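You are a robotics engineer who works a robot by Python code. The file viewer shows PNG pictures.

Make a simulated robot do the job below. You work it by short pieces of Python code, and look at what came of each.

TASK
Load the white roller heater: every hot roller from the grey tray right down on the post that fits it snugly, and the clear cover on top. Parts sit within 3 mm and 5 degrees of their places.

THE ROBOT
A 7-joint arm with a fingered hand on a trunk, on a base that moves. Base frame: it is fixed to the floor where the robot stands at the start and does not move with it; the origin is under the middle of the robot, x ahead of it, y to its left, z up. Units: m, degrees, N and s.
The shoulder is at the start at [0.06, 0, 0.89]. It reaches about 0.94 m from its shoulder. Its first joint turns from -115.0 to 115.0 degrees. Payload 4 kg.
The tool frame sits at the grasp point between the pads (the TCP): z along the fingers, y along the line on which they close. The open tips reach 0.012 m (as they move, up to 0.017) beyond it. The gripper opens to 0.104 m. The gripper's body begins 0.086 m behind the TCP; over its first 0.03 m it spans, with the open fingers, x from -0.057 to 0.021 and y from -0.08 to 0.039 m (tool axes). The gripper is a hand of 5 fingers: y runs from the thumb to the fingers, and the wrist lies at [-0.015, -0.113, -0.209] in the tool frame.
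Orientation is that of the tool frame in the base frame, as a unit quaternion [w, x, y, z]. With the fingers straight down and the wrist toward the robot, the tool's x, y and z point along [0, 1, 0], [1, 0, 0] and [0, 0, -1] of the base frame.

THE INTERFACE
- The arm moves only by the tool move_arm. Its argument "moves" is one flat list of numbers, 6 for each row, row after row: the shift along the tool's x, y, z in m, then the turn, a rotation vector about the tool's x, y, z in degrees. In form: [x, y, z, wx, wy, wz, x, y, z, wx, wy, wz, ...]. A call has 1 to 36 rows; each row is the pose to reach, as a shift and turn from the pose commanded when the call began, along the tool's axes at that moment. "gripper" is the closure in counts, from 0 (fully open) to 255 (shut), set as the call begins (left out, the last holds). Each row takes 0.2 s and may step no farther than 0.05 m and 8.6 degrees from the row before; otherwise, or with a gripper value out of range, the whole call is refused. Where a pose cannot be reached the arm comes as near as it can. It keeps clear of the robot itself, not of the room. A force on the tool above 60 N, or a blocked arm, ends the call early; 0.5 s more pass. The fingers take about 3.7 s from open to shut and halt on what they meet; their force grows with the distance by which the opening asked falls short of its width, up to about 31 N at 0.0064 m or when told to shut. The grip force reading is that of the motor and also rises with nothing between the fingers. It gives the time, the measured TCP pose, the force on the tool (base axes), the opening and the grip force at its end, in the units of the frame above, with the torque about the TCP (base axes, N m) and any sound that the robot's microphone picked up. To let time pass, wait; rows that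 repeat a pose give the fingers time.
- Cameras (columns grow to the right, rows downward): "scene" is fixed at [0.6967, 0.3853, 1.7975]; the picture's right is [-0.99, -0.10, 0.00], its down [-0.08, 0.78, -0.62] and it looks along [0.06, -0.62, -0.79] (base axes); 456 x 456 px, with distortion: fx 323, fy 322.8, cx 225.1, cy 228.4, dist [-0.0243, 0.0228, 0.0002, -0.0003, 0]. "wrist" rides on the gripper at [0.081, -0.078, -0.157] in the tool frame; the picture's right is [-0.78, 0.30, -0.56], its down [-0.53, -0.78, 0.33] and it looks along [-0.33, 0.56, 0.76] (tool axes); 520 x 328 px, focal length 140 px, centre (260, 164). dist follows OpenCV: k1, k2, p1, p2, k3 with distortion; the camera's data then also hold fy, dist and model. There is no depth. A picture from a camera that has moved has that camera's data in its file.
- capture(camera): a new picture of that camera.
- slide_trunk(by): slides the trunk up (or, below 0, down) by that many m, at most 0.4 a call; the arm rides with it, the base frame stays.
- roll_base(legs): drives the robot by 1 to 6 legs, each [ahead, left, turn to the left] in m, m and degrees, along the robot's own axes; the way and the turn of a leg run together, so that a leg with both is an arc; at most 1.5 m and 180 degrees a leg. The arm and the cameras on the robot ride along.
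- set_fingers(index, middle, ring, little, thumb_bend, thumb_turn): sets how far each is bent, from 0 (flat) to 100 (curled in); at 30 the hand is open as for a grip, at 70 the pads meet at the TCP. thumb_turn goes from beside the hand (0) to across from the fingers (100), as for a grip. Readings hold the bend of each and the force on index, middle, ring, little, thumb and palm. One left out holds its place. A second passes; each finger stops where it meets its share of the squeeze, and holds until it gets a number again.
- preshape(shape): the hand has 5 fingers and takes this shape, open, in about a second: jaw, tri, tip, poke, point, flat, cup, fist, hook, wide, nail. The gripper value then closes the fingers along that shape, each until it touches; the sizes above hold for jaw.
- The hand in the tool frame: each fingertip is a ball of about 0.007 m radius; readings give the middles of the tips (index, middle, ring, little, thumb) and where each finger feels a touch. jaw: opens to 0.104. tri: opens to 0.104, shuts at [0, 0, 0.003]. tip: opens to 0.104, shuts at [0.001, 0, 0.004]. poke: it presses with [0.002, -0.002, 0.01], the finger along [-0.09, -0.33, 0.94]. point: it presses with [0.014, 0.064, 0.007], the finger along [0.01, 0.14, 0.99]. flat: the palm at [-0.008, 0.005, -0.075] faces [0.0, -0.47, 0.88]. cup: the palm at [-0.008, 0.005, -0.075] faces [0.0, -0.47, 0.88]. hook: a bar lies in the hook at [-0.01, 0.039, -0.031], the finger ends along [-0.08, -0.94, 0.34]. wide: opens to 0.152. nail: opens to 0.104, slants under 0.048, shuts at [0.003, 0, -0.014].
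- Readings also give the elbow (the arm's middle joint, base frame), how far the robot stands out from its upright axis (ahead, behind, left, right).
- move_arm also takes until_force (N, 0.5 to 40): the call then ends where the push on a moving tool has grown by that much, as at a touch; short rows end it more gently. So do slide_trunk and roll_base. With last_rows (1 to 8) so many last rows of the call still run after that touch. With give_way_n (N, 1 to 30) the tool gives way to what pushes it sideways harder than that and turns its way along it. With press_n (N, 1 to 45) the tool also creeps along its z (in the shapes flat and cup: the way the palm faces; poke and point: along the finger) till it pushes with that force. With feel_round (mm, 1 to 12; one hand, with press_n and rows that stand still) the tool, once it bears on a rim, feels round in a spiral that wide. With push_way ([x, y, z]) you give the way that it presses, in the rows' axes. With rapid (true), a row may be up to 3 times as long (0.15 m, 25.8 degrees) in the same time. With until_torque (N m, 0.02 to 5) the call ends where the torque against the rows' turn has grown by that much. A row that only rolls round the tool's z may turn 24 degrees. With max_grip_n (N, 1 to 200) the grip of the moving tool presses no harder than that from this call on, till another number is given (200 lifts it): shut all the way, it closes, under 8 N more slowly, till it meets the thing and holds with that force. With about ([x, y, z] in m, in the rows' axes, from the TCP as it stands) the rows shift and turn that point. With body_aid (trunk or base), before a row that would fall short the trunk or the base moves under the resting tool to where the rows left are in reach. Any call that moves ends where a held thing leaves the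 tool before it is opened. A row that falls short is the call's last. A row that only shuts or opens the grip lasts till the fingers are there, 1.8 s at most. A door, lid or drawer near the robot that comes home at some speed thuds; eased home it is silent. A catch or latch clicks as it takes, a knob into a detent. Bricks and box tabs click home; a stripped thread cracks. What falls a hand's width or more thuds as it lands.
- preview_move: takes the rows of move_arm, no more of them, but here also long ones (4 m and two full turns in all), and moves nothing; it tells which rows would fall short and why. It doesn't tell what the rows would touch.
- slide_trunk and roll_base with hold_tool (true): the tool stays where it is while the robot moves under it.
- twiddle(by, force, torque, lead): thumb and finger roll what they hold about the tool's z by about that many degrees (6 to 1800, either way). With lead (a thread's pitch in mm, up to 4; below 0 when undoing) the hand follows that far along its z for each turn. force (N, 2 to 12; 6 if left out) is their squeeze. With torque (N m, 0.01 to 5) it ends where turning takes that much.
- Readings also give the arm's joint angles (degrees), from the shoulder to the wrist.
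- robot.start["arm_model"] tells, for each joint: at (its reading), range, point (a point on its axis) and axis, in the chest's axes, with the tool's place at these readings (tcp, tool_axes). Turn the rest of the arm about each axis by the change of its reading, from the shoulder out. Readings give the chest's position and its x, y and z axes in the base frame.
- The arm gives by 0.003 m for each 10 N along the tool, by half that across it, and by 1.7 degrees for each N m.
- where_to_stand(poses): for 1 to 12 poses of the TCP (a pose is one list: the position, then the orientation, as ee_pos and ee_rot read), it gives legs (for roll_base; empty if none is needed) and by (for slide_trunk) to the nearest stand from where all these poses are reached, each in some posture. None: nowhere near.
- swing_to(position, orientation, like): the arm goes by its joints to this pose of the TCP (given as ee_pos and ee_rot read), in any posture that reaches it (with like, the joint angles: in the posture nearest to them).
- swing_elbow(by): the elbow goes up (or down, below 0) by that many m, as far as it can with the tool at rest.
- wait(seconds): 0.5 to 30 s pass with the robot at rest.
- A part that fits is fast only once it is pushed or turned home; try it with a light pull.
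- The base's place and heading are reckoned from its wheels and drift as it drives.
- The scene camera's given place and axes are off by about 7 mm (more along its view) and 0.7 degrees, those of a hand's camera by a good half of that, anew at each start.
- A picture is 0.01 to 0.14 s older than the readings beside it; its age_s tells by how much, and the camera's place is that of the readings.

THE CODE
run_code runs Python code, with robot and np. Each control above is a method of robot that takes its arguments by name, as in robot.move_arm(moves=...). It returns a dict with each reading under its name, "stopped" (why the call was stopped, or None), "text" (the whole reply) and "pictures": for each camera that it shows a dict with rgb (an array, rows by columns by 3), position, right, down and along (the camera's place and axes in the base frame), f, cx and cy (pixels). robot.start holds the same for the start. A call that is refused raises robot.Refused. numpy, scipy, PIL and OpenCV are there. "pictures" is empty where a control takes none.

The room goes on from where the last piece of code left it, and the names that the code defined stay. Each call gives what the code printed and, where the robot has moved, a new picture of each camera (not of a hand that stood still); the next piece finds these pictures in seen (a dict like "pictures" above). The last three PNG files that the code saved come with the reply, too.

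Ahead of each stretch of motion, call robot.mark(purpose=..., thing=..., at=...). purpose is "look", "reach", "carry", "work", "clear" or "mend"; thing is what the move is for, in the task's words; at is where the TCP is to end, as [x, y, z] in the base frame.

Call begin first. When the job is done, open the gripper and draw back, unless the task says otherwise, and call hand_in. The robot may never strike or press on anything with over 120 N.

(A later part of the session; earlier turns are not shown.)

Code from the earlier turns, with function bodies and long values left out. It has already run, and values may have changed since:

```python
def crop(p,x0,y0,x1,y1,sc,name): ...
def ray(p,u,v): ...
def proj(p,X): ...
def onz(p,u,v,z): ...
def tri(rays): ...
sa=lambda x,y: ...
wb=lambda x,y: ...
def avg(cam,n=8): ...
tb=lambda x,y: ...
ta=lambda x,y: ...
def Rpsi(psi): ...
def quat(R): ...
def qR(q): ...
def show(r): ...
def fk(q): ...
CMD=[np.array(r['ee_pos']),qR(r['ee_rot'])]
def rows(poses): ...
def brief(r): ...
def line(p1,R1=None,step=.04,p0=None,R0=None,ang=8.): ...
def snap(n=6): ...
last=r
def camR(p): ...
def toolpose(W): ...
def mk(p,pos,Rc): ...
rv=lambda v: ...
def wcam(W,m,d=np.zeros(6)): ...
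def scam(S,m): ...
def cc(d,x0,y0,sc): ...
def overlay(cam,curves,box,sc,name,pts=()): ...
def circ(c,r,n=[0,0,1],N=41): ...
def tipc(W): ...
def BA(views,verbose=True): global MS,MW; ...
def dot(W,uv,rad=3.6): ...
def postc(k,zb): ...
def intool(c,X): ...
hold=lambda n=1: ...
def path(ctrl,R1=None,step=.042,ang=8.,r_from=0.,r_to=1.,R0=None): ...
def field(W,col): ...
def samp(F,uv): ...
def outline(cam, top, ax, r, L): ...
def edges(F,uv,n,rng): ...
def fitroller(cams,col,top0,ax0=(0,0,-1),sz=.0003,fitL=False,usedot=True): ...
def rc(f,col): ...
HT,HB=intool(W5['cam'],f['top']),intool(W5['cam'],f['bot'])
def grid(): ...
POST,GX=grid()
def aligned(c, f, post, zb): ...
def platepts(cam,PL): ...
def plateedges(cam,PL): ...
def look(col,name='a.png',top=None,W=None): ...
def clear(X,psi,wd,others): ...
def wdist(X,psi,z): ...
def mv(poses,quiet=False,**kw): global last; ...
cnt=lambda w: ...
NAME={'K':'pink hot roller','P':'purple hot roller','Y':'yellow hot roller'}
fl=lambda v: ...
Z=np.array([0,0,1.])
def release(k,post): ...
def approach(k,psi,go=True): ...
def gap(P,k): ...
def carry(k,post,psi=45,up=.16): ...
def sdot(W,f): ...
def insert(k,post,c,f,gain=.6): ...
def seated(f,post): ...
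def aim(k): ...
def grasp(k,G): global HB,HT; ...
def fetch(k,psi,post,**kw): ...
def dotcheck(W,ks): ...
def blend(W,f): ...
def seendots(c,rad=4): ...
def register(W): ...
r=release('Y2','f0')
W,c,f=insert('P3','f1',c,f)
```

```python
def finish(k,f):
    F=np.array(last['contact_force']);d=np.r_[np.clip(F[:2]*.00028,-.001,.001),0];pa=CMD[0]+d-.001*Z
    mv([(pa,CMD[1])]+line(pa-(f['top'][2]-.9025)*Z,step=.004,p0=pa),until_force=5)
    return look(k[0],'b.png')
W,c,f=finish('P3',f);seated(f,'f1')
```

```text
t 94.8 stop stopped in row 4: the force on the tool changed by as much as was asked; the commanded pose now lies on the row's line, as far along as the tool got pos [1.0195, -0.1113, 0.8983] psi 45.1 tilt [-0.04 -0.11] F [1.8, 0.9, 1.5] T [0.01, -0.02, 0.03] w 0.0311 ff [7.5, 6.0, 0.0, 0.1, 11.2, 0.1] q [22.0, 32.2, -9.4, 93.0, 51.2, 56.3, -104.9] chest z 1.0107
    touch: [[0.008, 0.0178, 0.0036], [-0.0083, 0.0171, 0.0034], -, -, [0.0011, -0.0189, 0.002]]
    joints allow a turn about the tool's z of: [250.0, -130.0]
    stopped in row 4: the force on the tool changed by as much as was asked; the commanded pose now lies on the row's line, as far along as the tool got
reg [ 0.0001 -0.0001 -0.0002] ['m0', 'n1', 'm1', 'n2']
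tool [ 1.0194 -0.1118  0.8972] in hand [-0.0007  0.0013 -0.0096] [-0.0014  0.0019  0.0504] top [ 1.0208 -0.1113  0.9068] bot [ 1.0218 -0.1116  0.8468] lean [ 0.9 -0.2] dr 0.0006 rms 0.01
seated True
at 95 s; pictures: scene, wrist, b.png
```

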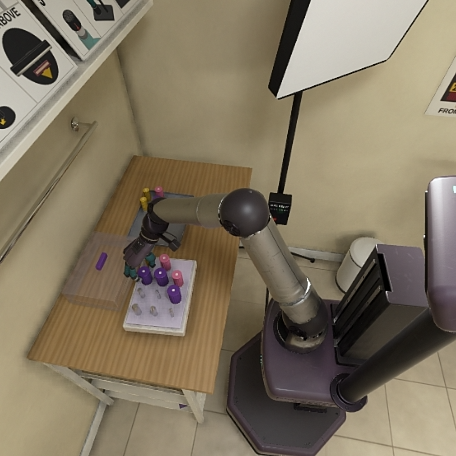

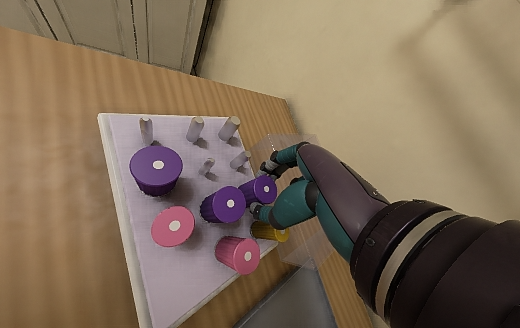

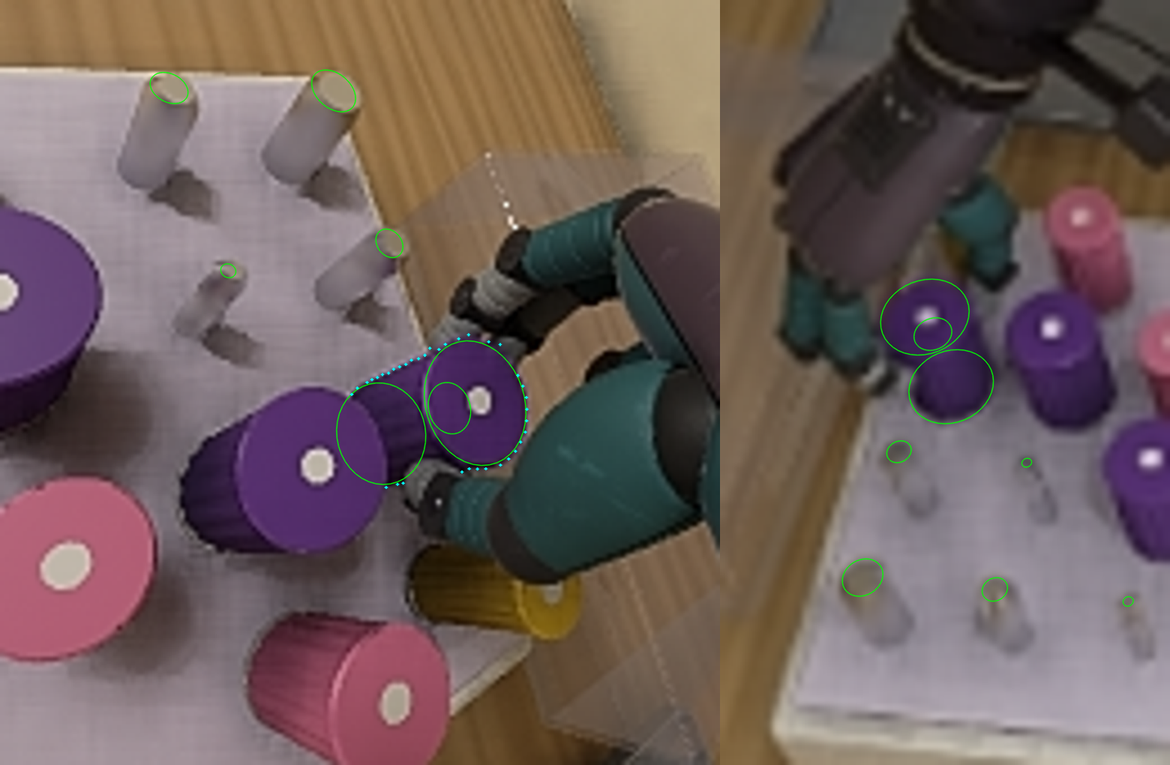

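```python
for q in('f0','f1','f2','f3'):POST[q]=POST[q]+[.0007,0,0]
r=release('P3','f1');assert r['grip_width']>.042
W,c,f=fetch('Y1',-33,'m2')
```

```text
t 96.3 stop None pos [1.0192, -0.1114, 0.8982] psi 45.1 tilt [-0.09 -0.21] F [-0.4, -1.0, 0.0] T [0.01, 0.0, 0.01] w 0.0469 ff [0.1, 0.1, 0.0, 0.1, 0.0, 0.1] q [21.9, 32.2, -9.4, 93.1, 51.2, 56.3, -104.8] chest z 1.0108
    mean force: [0.52, 0.07, 0.28]
    joints allow a turn about the tool's z of: [250.0, -130.0]
14 every row is in reach
t 99.9 stop None pos [1.1241, -0.459, 0.8867] psi -32.9 tilt [-0.16  0.05] F [-0.1, 0.2, 0.2] T [0.02, 0.0, -0.01] w 0.0355 ff [0.0, 0.0, 0.1, 0.0, 0.0, 0.0] q [30.7, 65.1, -34.1, 40.5, 47.1, 46.1, -26.9] chest z 1.01
    joints allow a turn about the tool's z of: [60.0, -30.0]
roller [ 1.1225 -0.4582  0.8647] map [ 1.1248 -0.4576  0.8647] tool [ 1.1244 -0.4587  0.8872] cmd [ 1.1248 -0.4576  0.887 ]
t 103.5 stop None pos [1.1221, -0.4575, 0.8548] psi -32.8 tilt [-0.31  0.09] F [0.4, -0.5, 0.6] T [0.0, 0.01, 0.0] w 0.017 ff [6.7, 5.0, 0.0, 0.1, 11.1, 0.0] q [29.9, 66.7, -34.2, 43.7, 50.1, 42.5, -30.1] chest z 1.0107
    mean force: [0.0, 0.13, -0.02]
    touch: [[0.0066, 0.0099, 0.004], [-0.0069, 0.0102, 0.0046], -, -, [0.0004, -0.0133, 0.0019]]
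    joints allow a turn about the tool's z of: [60.0, -40.0]
held [-0.0023  0.0006 -0.0085] [-0.003  -0.0003  0.0515] rms 0.09
15 every row is in reach gap 0.010334421760429091
t 107.7 stop None pos [0.9644, -0.0497, 0.9556] psi 45.0 tilt [-0.09 -0.21] F [0.2, -0.4, -0.8] T [0.03, 0.0, -0.01] w 0.017 ff [6.5, 5.0, 0.0, 0.1, 10.9, 0.1] q [15.3, 16.2, -11.2, 105.3, 47.6, 55.6, -97.5] chest z 1.0103
    touch: [[0.0069, 0.0093, 0.0047], [-0.0075, 0.0099, 0.0043], -, -, [-0.0004, -0.0128, 0.0036]]
    joints allow a turn about the tool's z of: [40.0, -150.0]
reg [-0.0012  0.0001 -0.0002] ['m0', 'n1', 'm1', 'n2', 'f0']
tool [ 0.963  -0.0496  0.9558] in hand [-0.0016  0.0006 -0.0085] [-0.0034 -0.0003  0.0515] top [ 0.9646 -0.0503  0.9642] bot [ 0.9652 -0.0524  0.9043] lean [ 0.6 -2. ] dr -0.0004 rms 0.10
post [ 0.9654 -0.0552  0.8938]
at 108 s; pictures: scene, wrist, c.png, a.png
```

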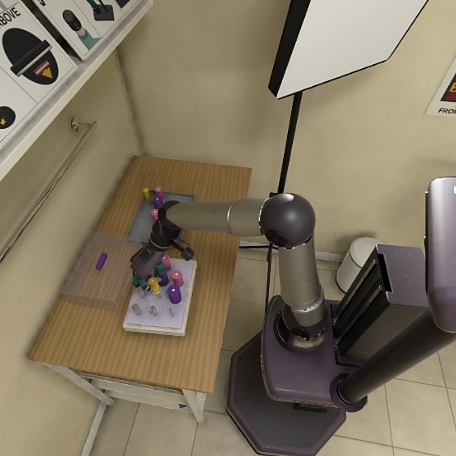

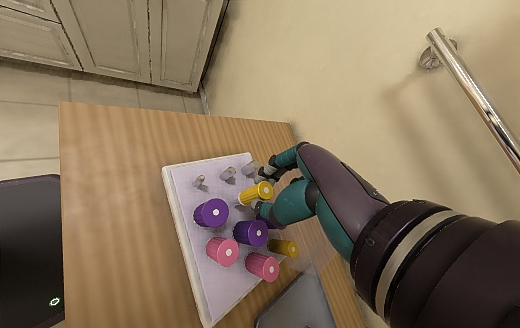

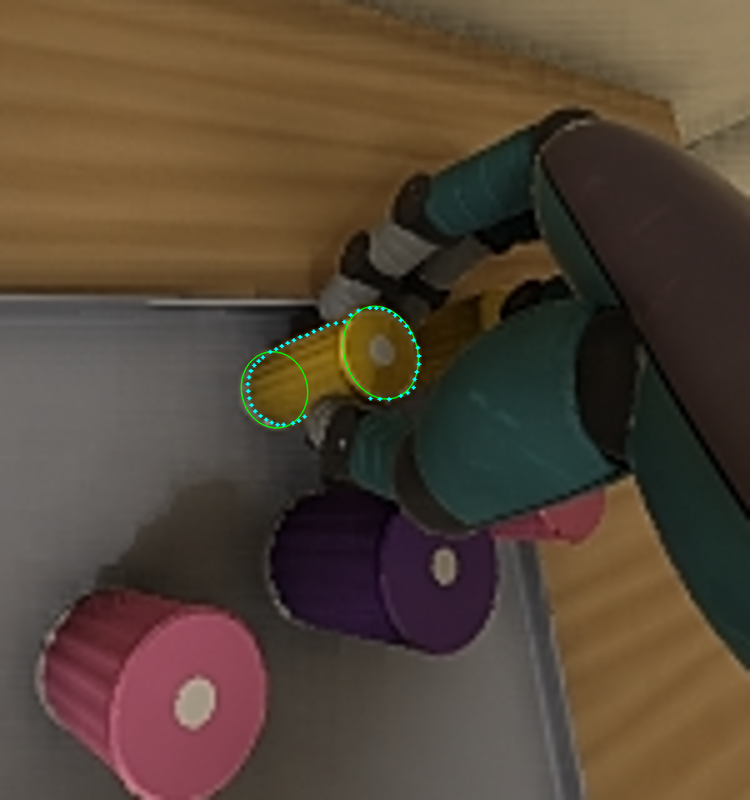

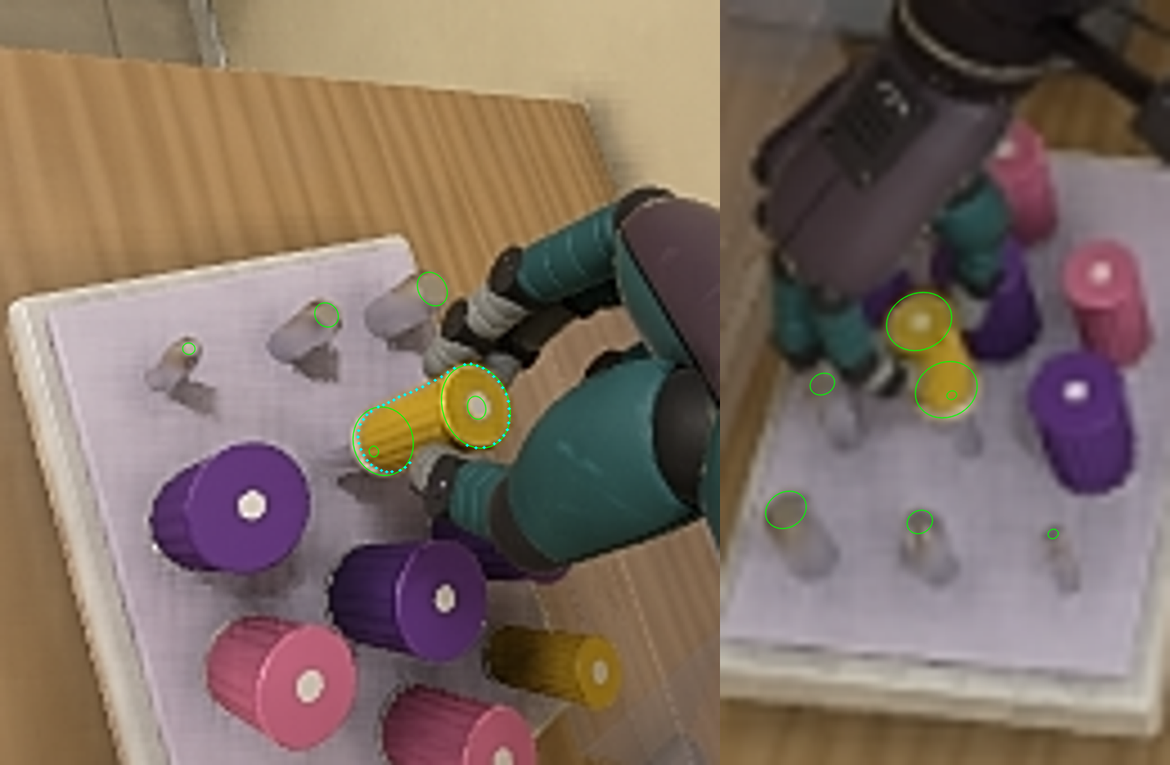

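```python
def insert(k,post,c,f,gain=.6):
    g=dict(f);a=np.r_[f['ax'][:2]*gain,-1];g['ax']=a/np.linalg.norm(a)
    pa,Ra=aligned(c,g,POST[post],.900)
    r=mv([(pa,Ra)]+line(pa-.059*Z,Ra,.00501,pa,Ra),until_force=5)
    W,c,f=look(k[0],'b.png');CMD[0]=c['tool'][0].copy();return W,c,f
print(sdot(W,f))
W,c,f=insert('Y1','m2',c,f);seated(f,'m2')
```

```text
[-0.0008  0.0006  0.    ]
t 111.0 stop stopped in row 13: the force on the tool changed by as much as was asked; the commanded pose now lies on the row's line, as far along as the tool got pos [0.9651, -0.0542, 0.8992] psi 45.0 tilt [-0.24  1.22] F [3.2, 2.0, 1.1] T [0.07, -0.01, -0.01] w 0.0176 ff [7.7, 6.4, 0.1, 0.1, 10.5, 0.0] q [18.5, 22.6, -9.2, 108.1, 54.2, 51.5, -107.2] chest z 1.0102
    touch: [[0.0072, 0.0094, 0.0038], [-0.0075, 0.0111, 0.0042], -, -, [-0.0004, -0.0134, 0.0028]]
    joints allow a turn about the tool's z of: [50.0, -150.0]
    stopped in row 13: the force on the tool changed by as much as was asked; the commanded pose now lies on the row's line, as far along as the tool got
reg [-0.0012  0.0002 -0.0003] ['m0', 'n2', 'f0']
tool [ 0.9636 -0.0542  0.898 ] in hand [-0.0016  0.0006 -0.0084] [-0.0097  0.006   0.0508] top [ 0.9651 -0.0551  0.9064] bot [ 0.9745 -0.0557  0.8471] lean [ 8.9 -0.6] dr -0.0002 rms 0.09
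seated True
at 111 s; pictures: scene, wrist, b.png
```

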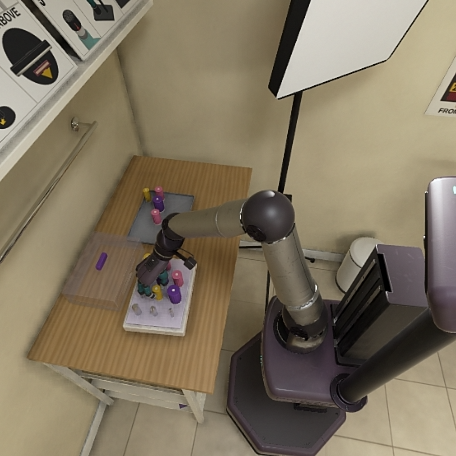

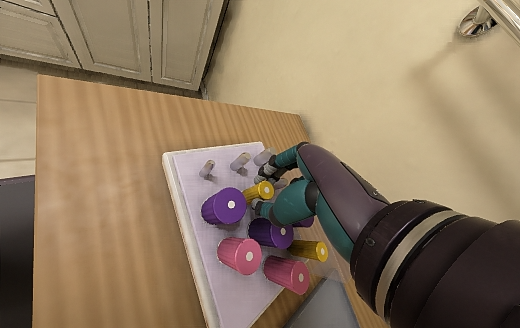

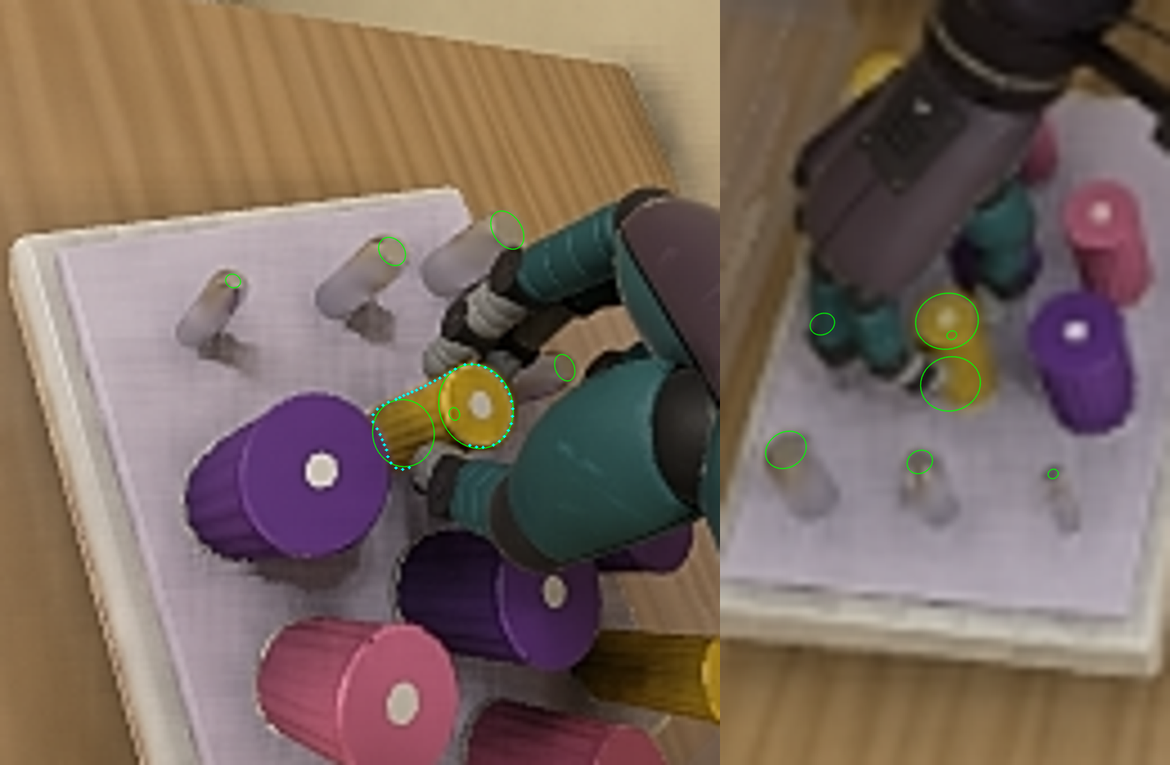

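```python
r=release('Y1','m2');assert r['grip_width']>.030
W,c,f=fetch('Y0',-42,'n3')
```

```text
t 112.5 stop None pos [0.9637, -0.0551, 0.8989] psi 45.0 tilt [-0.39  1.15] F [-0.8, 0.1, -0.5] T [0.02, 0.03, -0.02] w 0.0357 ff [0.1, 0.0, 0.0, 0.0, 0.1, 0.0] q [18.5, 22.6, -9.2, 108.2, 54.1, 51.5, -107.2] chest z 1.0103
    mean force: [1.01, 0.33, 0.21]
    joints allow a turn about the tool's z of: [50.0, -150.0]
15 every row is in reach
t 116.8 stop None pos [1.1286, -0.5103, 0.8895] psi -41.8 tilt [0.06 0.15] F [1.7, 0.4, 0.5] T [-0.01, 0.02, 0.0] w 0.0362 ff [0.1, 0.0, 0.0, 0.0, 0.0, 0.0] q [36.8, 74.6, -40.1, 20.9, 44.6, 52.6, -10.1] chest z 1.0098
    joints allow a turn about the tool's z of: [30.0, -10.0]
roller [ 1.1253 -0.5095  0.8647] map [ 1.127  -0.5085  0.8647] tool [ 1.1284 -0.5095  0.8883] cmd [ 1.127  -0.5085  0.887 ]
t 119.6 stop None pos [1.1257, -0.509, 0.853] psi -41.7 tilt [-0.05  0.1 ] F [0.5, 0.2, 0.5] T [0.02, 0.04, 0.01] w 0.0192 ff [3.5, 3.9, 0.0, 0.0, 7.3, 0.1] q [35.6, 75.2, -38.5, 25.9, 45.1, 47.8, -12.8] chest z 1.0098
    mean force: [0.08, 0.2, 0.05]
    touch: [[0.0069, 0.0109, 0.0035], [-0.0076, 0.0099, 0.0042], -, -, [0.0022, -0.0136, 0.0024]]
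    joints allow a turn about the tool's z of: [40.0, -20.0]
held [-0.0007  0.0007 -0.0102] [-0.0009  0.0006  0.0498] rms 0.11
18 every row is in reach gap 0.008729509150996129
t 124.8 stop None pos [0.9071, -0.0007, 0.9526] psi 45.2 tilt [-0.02  0.26] F [0.0, -1.5, -0.4] T [0.02, 0.02, 0.02] w 0.0183 ff [4.9, 5.3, 0.1, 0.0, 10.0, 0.0] q [11.0, 5.6, -10.7, 118.4, 47.6, 50.4, -96.1] chest z 1.0099
    touch: [[0.0072, 0.0113, 0.0037], [-0.0068, 0.0097, 0.0042], -, -, [0.0008, -0.0113, 0.0038]]
    joints allow a turn about the tool's z of: [30.0, -170.0]
reg [-0.0005  0.     -0.0001] ['m0', 'n1', 'm1', 'n2', 'f0', 'f1']
tool [ 0.9067 -0.      0.9526] in hand [-0.0009  0.0012 -0.0102] [-0.0013 -0.0003  0.0498] top [0.9082 0.0002 0.9628] bot [ 0.9074 -0.001   0.9028] lean [-0.8 -1.1] dr -0.0003 rms 0.07
post [0.911  0.0001 0.8939]
at 125 s; pictures: scene, wrist, c.png, a.png
```

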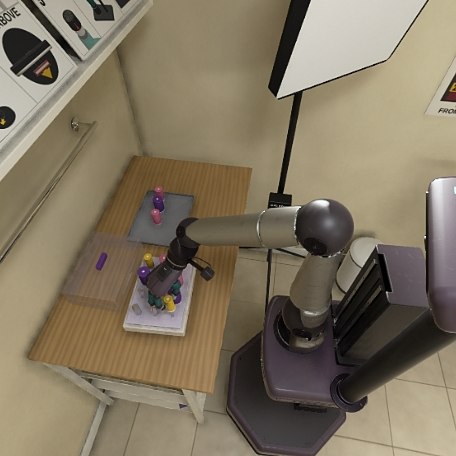

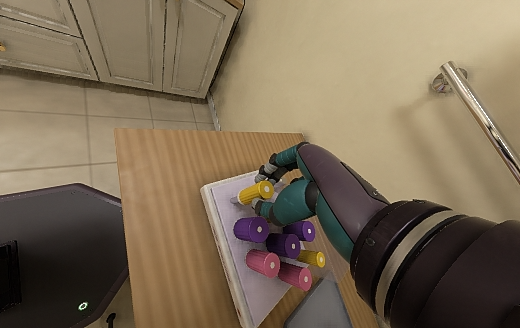

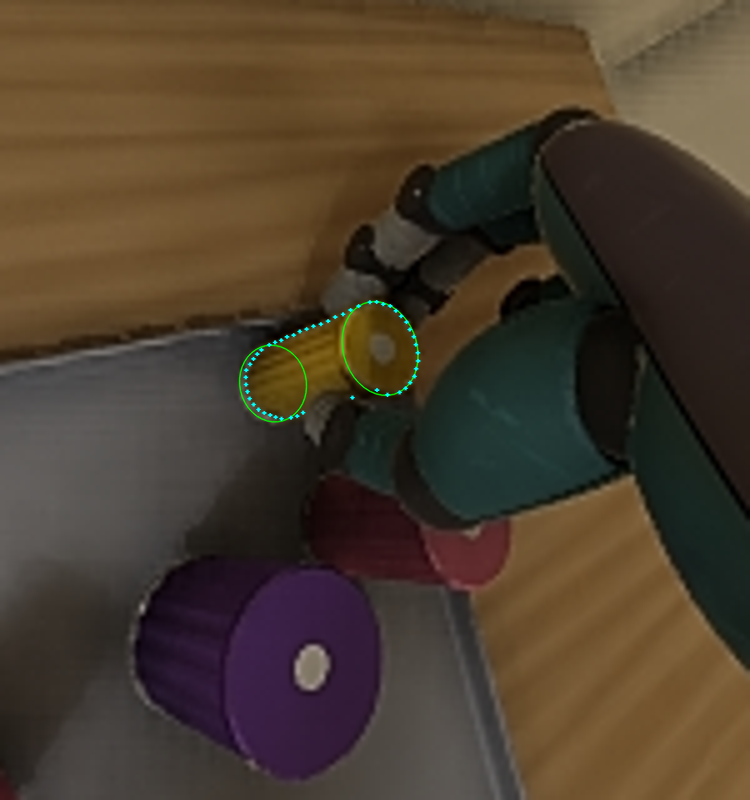

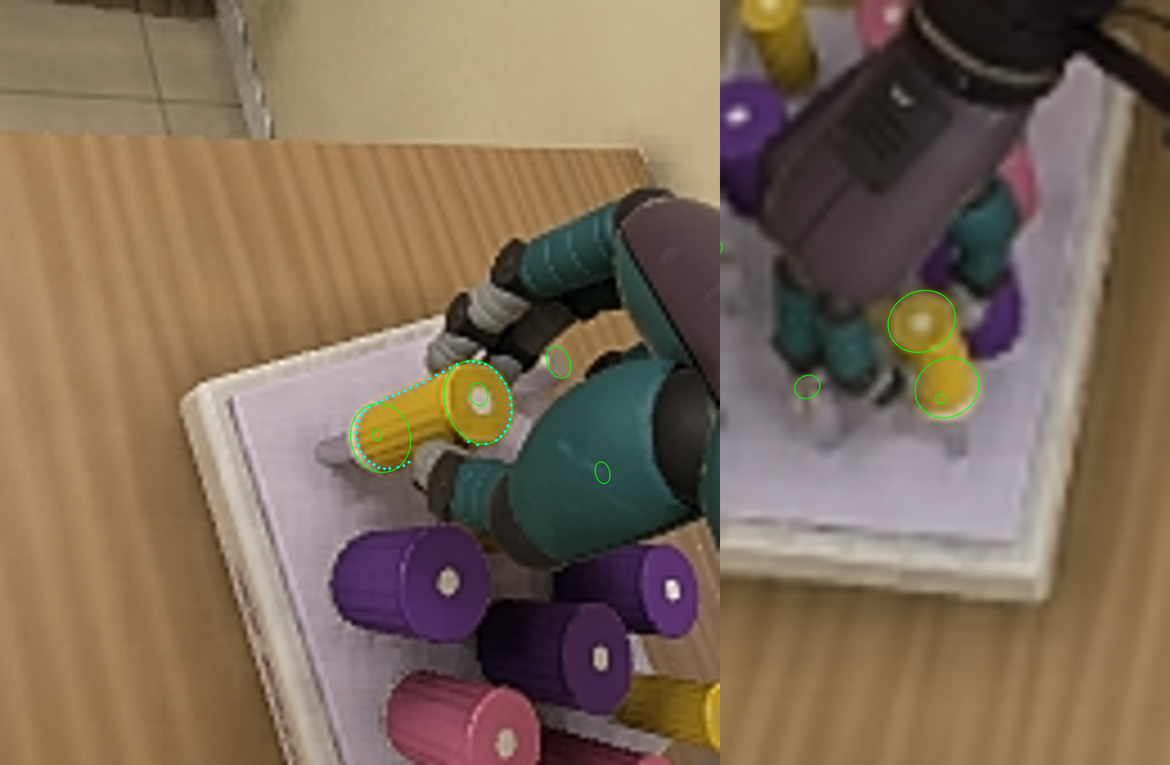

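```python
print(sdot(W,f))
overlay(c,[circ(np.r_[POST['n3'][:2],.846],.0045)],(215,175,265,225),12,'a.png')
for q in('n3','m3'):POST[q]=POST[q]+[.0005,.0002,0]
W,c,f=insert('Y0','n3',c,f);seated(f,'n3')
```

```text
[-0.0002  0.001   0.    ]
t 128.2 stop stopped in row 13: the force on the tool changed by as much as was asked; the commanded pose now lies on the row's line, as far along as the tool got pos [0.9109, 0.0001, 0.8972] psi 45.1 tilt [0.37 0.59] F [0.2, 0.2, 0.4] T [-0.01, -0.01, 0.01] w 0.0184 ff [5.4, 4.6, 0.0, 0.0, 10.0, 0.0] q [10.0, 13.2, -12.4, 121.9, 58.2, 45.1, -109.4] chest z 1.01
    touch: [[0.0075, 0.0099, 0.0031], [-0.007, 0.0092, 0.0036], -, -, [0.0012, -0.0133, 0.0032]]
    joints allow a turn about the tool's z of: [40.0, -180.0]
    stopped in row 13: the force on the tool changed by as much as was asked; the commanded pose now lies on the row's line, as far along as the tool got
reg [-0.0009  0.     -0.0001] ['m0', 'n1', 'm1', 'f0']
tool [0.9106 0.0008 0.8971] in hand [-0.0014  0.0006 -0.0102] [-0.0014 -0.0005  0.0498] top [0.912  0.0002 0.9073] bot [0.9117 0.0001 0.8473] lean [-0.2 -0.1] dr -0.0004 rms 0.09
seated True
at 128 s; pictures: scene, wrist, a.png, b.png
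```

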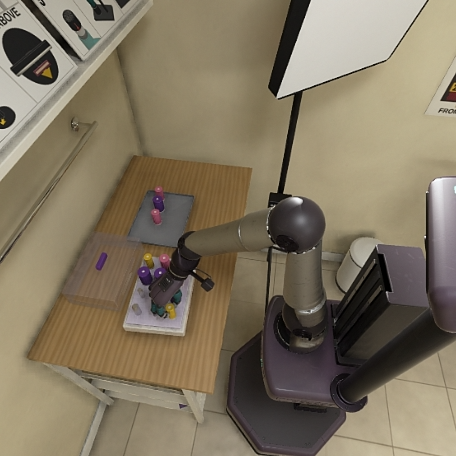

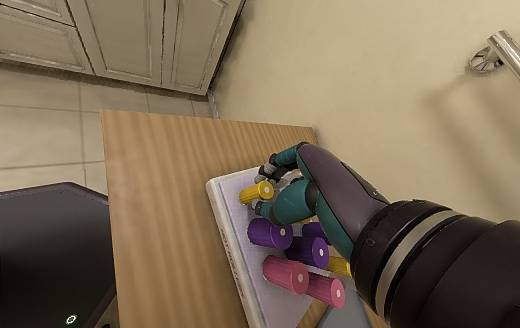

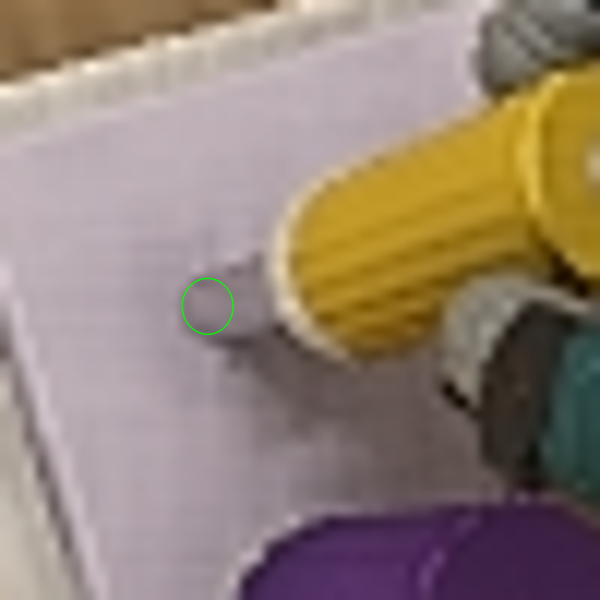

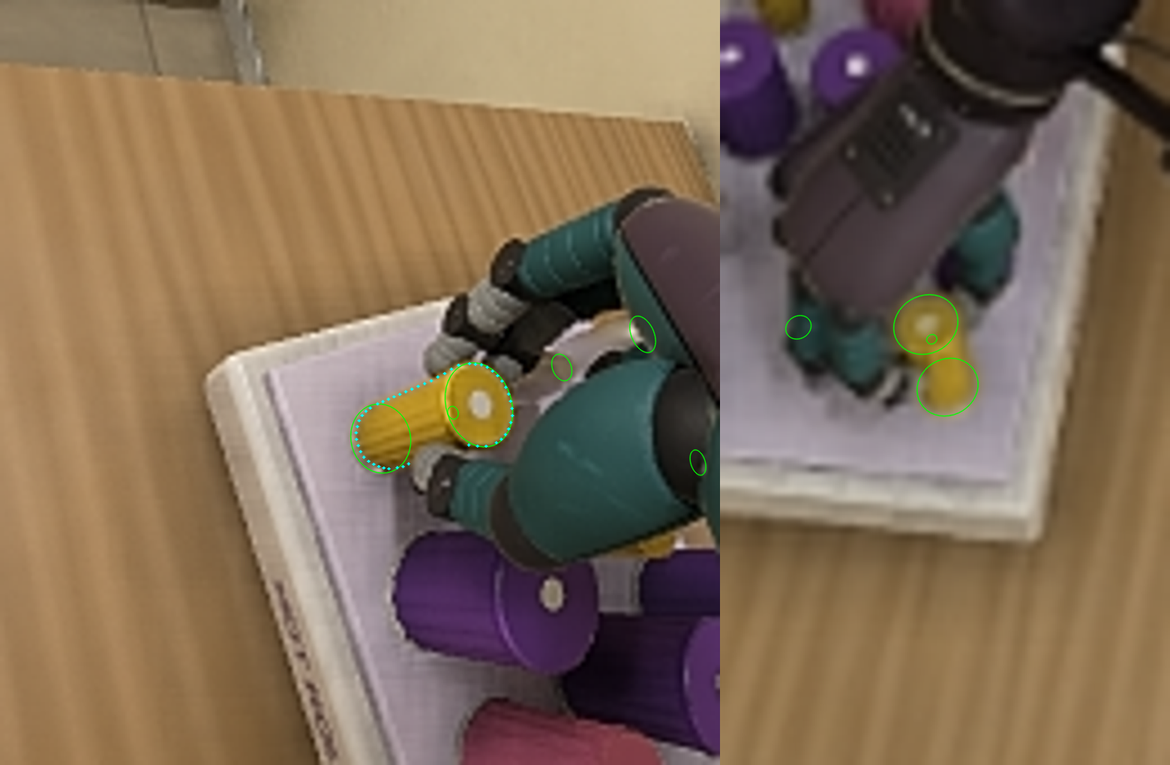

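```python
r=release('Y0','n3');assert r['grip_width']>.030
W,c,f=fetch('K1',25,'f2')
```

```text
t 129.6 stop None pos [0.911, 0.0, 0.8972] psi 45.1 tilt [0.41 0.7 ] F [-0.3, 0.2, 0.3] T [0.0, -0.01, 0.01] w 0.0359 ff [0.1, 0.0, 0.0, 0.0, 0.1, 0.0] q [10.0, 13.2, -12.3, 121.9, 58.3, 45.1, -109.5] chest z 1.0101
    mean force: [0.27, 0.27, 0.19]
    joints allow a turn about the tool's z of: [40.0, -180.0]
14 every row is in reach
t 133.9 stop None pos [1.0626, -0.3941, 0.8863] psi 25.1 tilt [0.22 0.13] F [0.0, -0.4, -0.1] T [-0.03, 0.04, -0.02] w 0.041 ff [0.1, 0.1, 0.0, 0.0, 0.1, 0.1] q [40.9, 61.7, -20.2, 43.8, 56.6, 73.4, -90.3] chest z 1.0102
    joints allow a turn about the tool's z of: [160.0, -20.0]
roller [ 1.0607 -0.396   0.8647] map [ 1.0605 -0.3961  0.8647] tool [ 1.063  -0.3938  0.8853] cmd [ 1.0605 -0.3961  0.887 ]
t 136.6 stop None pos [1.0614, -0.3972, 0.8567] psi 25.1 tilt [0.06 0.1 ] F [-0.1, 0.8, 0.1] T [0.01, 0.02, -0.01] w 0.0245 ff [4.0, 3.3, 0.0, 0.0, 7.1, 0.0] q [41.4, 63.8, -19.2, 44.8, 56.9, 71.1, -92.7] chest z 1.0102
    mean force: [-0.01, -0.05, 0.21]
    touch: [[0.0069, 0.0144, 0.0046], [-0.0061, 0.0143, 0.0041], -, -, [0.0015, -0.0145, 0.0031]]
    joints allow a turn about the tool's z of: [160.0, -20.0]
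held [ 0.0002  0.0026 -0.0068] [0.0005 0.001  0.0531] rms 0.10
13 every row is in reach gap 0.011879760977812182
t 140.3 stop None pos [1.021, -0.057, 0.9584] psi 45.0 tilt [0.15 0.06] F [0.2, 0.4, -0.5] T [0.0, 0.0, 0.01] w 0.0249 ff [4.2, 4.7, 0.0, 0.1, 6.7, 0.0] q [9.7, 24.1, -16.7, 94.8, 50.4, 58.4, -95.4] chest z 1.0108
    touch: [[0.0066, 0.016, 0.004], [-0.0049, 0.0149, 0.0046], -, -, [0.0022, -0.0151, 0.0027]]
    joints allow a turn about the tool's z of: [220.0, -130.0]
reg [-0.0013  0.0008 -0.0003] ['m0', 'n1', 'm1', 'n2', 'f0', 'f1', 'm2', 'n3']
tool [ 1.0185 -0.0551  0.9577] in hand [ 0.0007  0.0028 -0.0069] [0.0006 0.0006 0.0531] top [ 1.02   -0.0526  0.9646] bot [ 1.0187 -0.0542  0.9046] lean [-1.3 -1.6] dr -0.0000 rms 0.10
post [ 1.0199 -0.0546  0.8937]
at 140 s; pictures: scene, wrist, c.png, a.png
```

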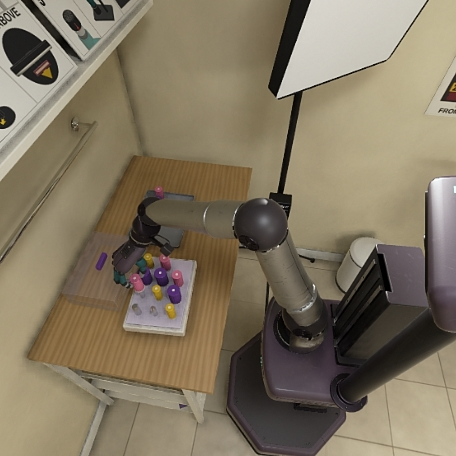

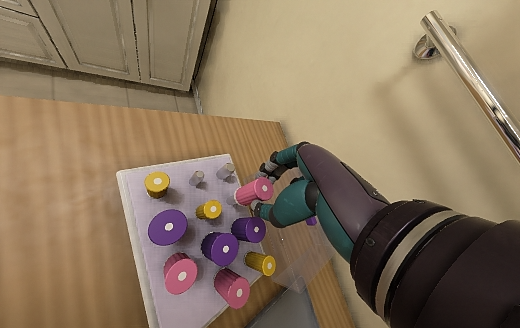

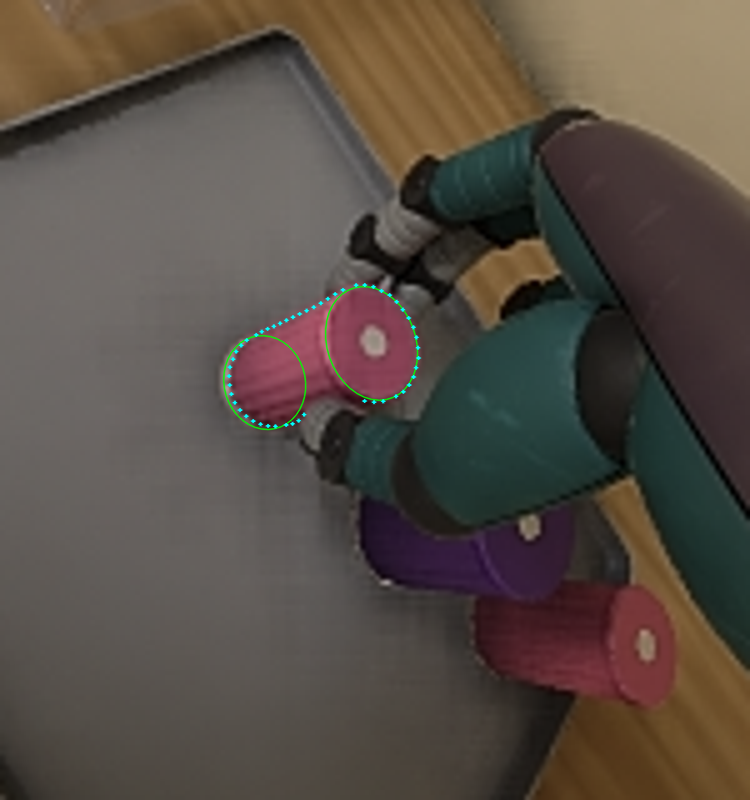

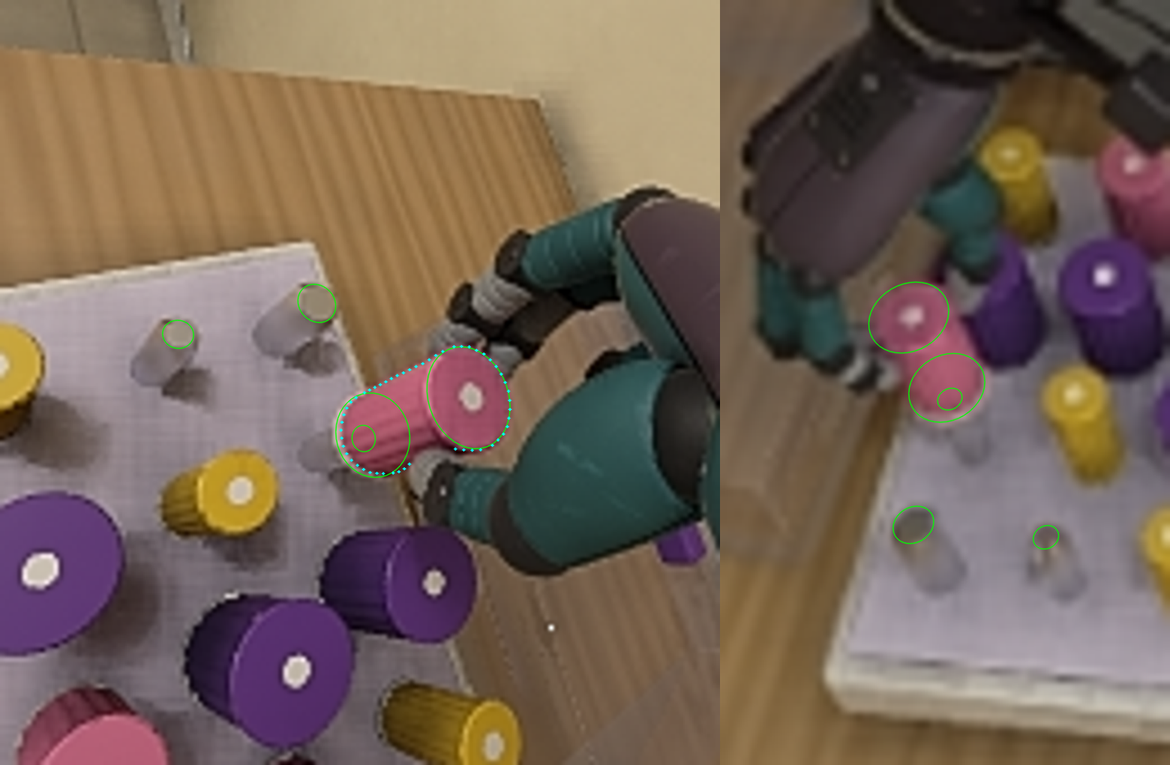

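```python
HT[2]=-.0078
W,c,f=look('K',W=W);print(sdot(W,f))
W,c,f=insert('K1','f2',c,f);seated(f,'f2')
```

```text
reg [-0.0013  0.0008 -0.0003] ['m0', 'n1', 'm1', 'n2', 'f0', 'f1', 'm2', 'n3']
tool [ 1.0185 -0.0551  0.9577] in hand [ 0.0013  0.0022 -0.0078] [0.0009 0.0003 0.0521] top [ 1.0192 -0.0526  0.9656] bot [ 1.0182 -0.0542  0.9056] lean [-0.9 -1.5] dr -0.0001 rms 0.09
[-0.0013  0.0004  0.    ]
t 143.8 stop stopped in row 13: the force on the tool changed by as much as was asked; the commanded pose now lies on the row's line, as far along as the tool got pos [1.0205, -0.0587, 0.8992] psi 45.0 tilt [0.14 0.93] F [0.5, 0.5, -0.1] T [0.01, 0.04, -0.04] w 0.025 ff [7.3, 5.3, 0.0, 0.1, 9.6, 0.1] q [12.9, 29.6, -13.7, 97.9, 56.2, 53.5, -104.0] chest z 1.0107
    touch: [[0.0072, 0.0164, 0.0037], [-0.0063, 0.0136, 0.0032], -, -, [0.002, -0.0143, 0.0031]]
    joints allow a turn about the tool's z of: [250.0, -140.0]
    stopped in row 13: the force on the tool changed by as much as was asked; the commanded pose now lies on the row's line, as far along as the tool got
reg [-0.0007  0.0003 -0.0002] ['m0', 'n1', 'm1', 'f0', 'm2', 'n3']
tool [ 1.0197 -0.0583  0.8979] in hand [ 0.0012  0.0028 -0.0078] [-0.0001  0.0022  0.0522] top [ 1.0208 -0.0556  0.9058] bot [ 1.0216 -0.0559  0.8458] lean [ 0.7 -0.4] dr -0.0000 rms 0.09
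seated True
at 144 s; pictures: scene, wrist, a.png, b.png
```

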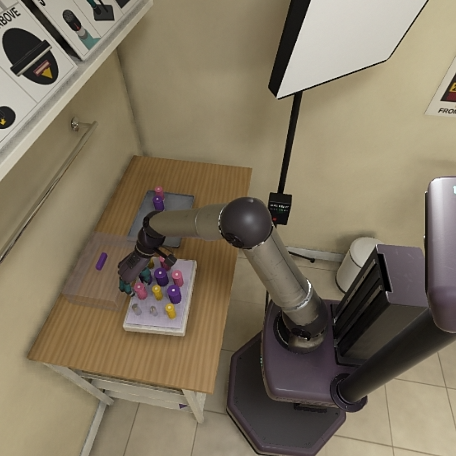

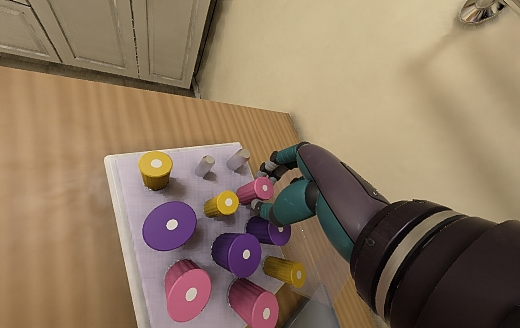

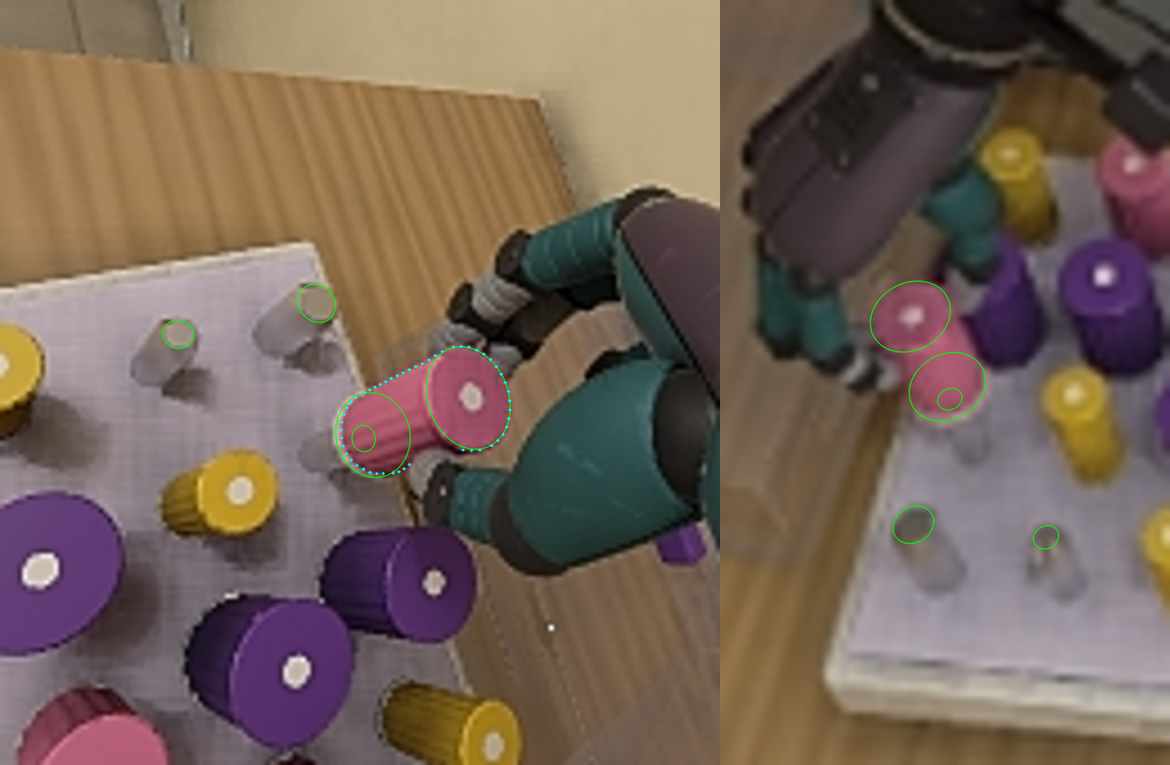

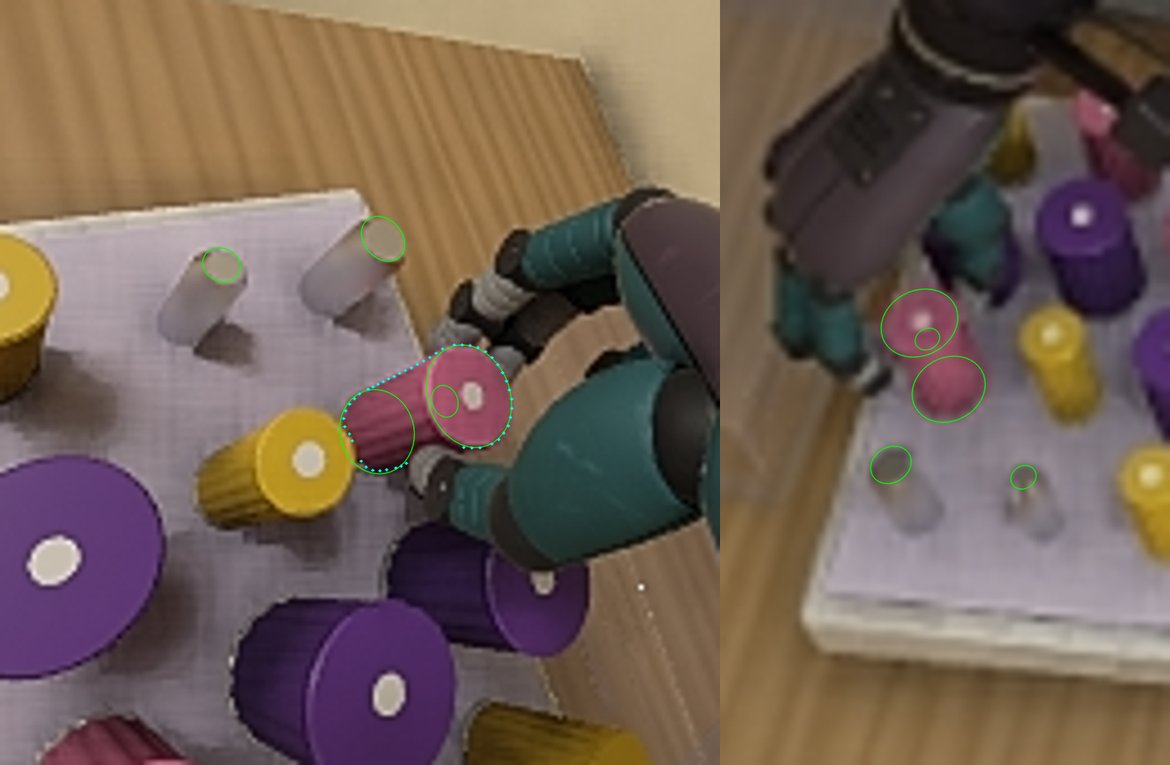

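```python
r=release('K1','f2');assert r['grip_width']>.036
W,c,f=fetch('K0',-28,'m3')
```

```text
t 145.2 stop None pos [1.0204, -0.059, 0.8992] psi 45.0 tilt [0.29 1.  ] F [0.4, -0.1, 0.0] T [0.0, 0.01, 0.0] w 0.0394 ff [0.0, 0.0, 0.0, 0.0, 0.1, 0.1] q [12.9, 29.6, -13.7, 97.9, 56.2, 53.5, -104.1] chest z 1.0108
    mean force: [0.31, 0.55, 0.26]
    joints allow a turn about the tool's z of: [250.0, -140.0]
15 every row is in reach
t 149.5 stop None pos [1.0809, -0.519, 0.8877] psi -27.6 tilt [-0.14 -0.22] F [-0.2, 0.3, -0.2] T [-0.02, 0.0, -0.01] w 0.0394 ff [0.0, 0.0, 0.1, 0.0, 0.0, 0.0] q [39.8, 69.0, -35.0, 32.6, 54.8, 52.6, -38.9] chest z 1.011
    joints allow a turn about the tool's z of: [70.0, -20.0]
roller [ 1.0762 -0.5199  0.8647] map [ 1.0778 -0.5188  0.8647] tool [ 1.081  -0.5193  0.8873] cmd [ 1.0778 -0.5188  0.887 ]
t 152.3 stop None pos [1.0744, -0.5208, 0.8541] psi -27.6 tilt [-0.2  -0.12] F [-0.1, -0.1, 1.3] T [-0.02, -0.02, -0.05] w 0.023 ff [6.1, 3.3, 0.0, 0.1, 8.7, 0.1] q [39.3, 70.2, -35.0, 36.4, 57.9, 49.2, -43.0] chest z 1.0112
    mean force: [0.08, -0.04, 0.24]
    touch: [[0.0071, 0.0148, 0.0059], [-0.0048, 0.0145, 0.0029], -, -, [-0.0003, -0.0153, 0.0022]]
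    joints allow a turn about the tool's z of: [70.0, -20.0]
held [-0.0001  0.0014 -0.0099] [-0.0011  0.0001  0.0501] rms 0.04
17 every row is in reach gap 0.005530980472613852
Traceback (most recent call last):
  File "code44", line 3, in <module>
    W,c,f=fetch('K0',-28,'m3')
          ~~~~~^^^^^^^^^^^^^^^
  File "code30", line 19, in fetch
    grasp(k,G);return carry(k,post,**kw)
                      ~~~~~^^^^^^^^^^^^^
  File "code22", line 22, in carry
    assert 'every row' in t and g>.007
           ^^^^^^^^^^^^^^^^^^^^^^^^^^^
AssertionError
at 152 s; pictures: scene, wrist, c.png
```

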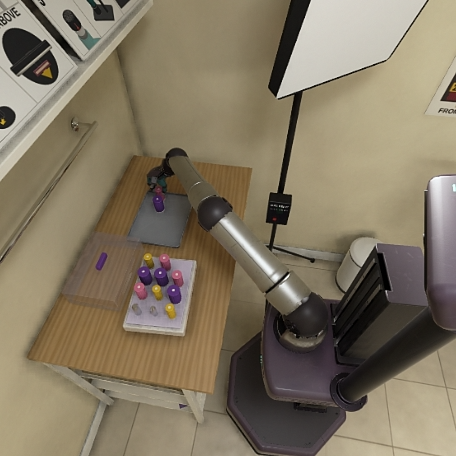

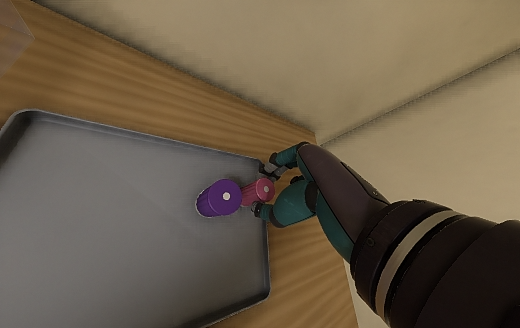

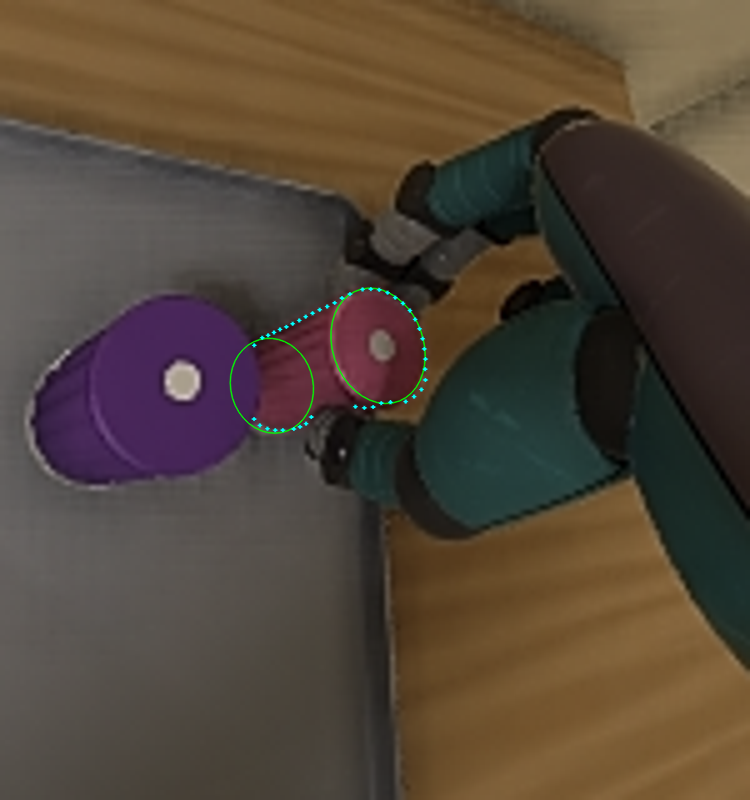

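```python
def carry2(k,post,mid,psi=45):
    hov=POST[post]+.010*Z-Rpsi(psi)@HB;p0=CMD[0]
    P=path([p0,p0+.04*Z,p0+mid,hov+.065*Z,hov+.012*Z,hov],Rpsi(psi),r_from=.15,r_to=.92)
    t=robot.preview_move(moves=rows(P))['text'].split('\n')[0];g=gap(P[:-1],k);print(len(P),t,'gap',g,gap(P,k))
    assert 'every row' in t and g>.012
    robot.mark(purpose='carry',thing=NAME[k[0]],at=fl(np.r_[hov[:2],.896]))
    mv(P);assert not last['stopped']
    W,c,f=look(k[0]);print('post',POST[post]);return W,c,f
W,c,f=carry2('K0','m3',[-.035,.02,.15])
```

```text
18 every row is in reach gap 0.015928488714106778 0.008997557491908337
t 157.4 stop None pos [0.9599, 0.0007, 0.9562] psi 45.1 tilt [0. 0.] F [-0.3, 0.8, -0.6] T [0.0, -0.02, -0.01] w 0.0207 ff [6.6, 3.4, 0.2, 0.0, 8.8, 0.0] q [4.9, 13.0, -15.0, 109.7, 49.2, 51.1, -93.8] chest z 1.0105
    touch: [[0.0068, 0.0145, 0.0042], [-0.005, 0.0128, 0.0043], -, -, [-0.0025, -0.0156, 0.0028]]
    joints allow a turn about the tool's z of: [40.0, -160.0]
reg [-0.0016  0.0006 -0.0003] ['m0', 'n1', 'm1', 'n2', 'f0', 'f1', 'm2', 'n3']
tool [0.9579 0.0018 0.9556] in hand [-0.0002  0.0003 -0.0099] [-0.0001  0.0001  0.0501] top [0.9583 0.0018 0.9655] bot [0.958  0.0018 0.9055] lean [-0.3  0. ] dr -0.0000 rms 0.09
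post [0.9653 0.001  0.8939]
at 157 s; pictures: scene, wrist, a.png
```

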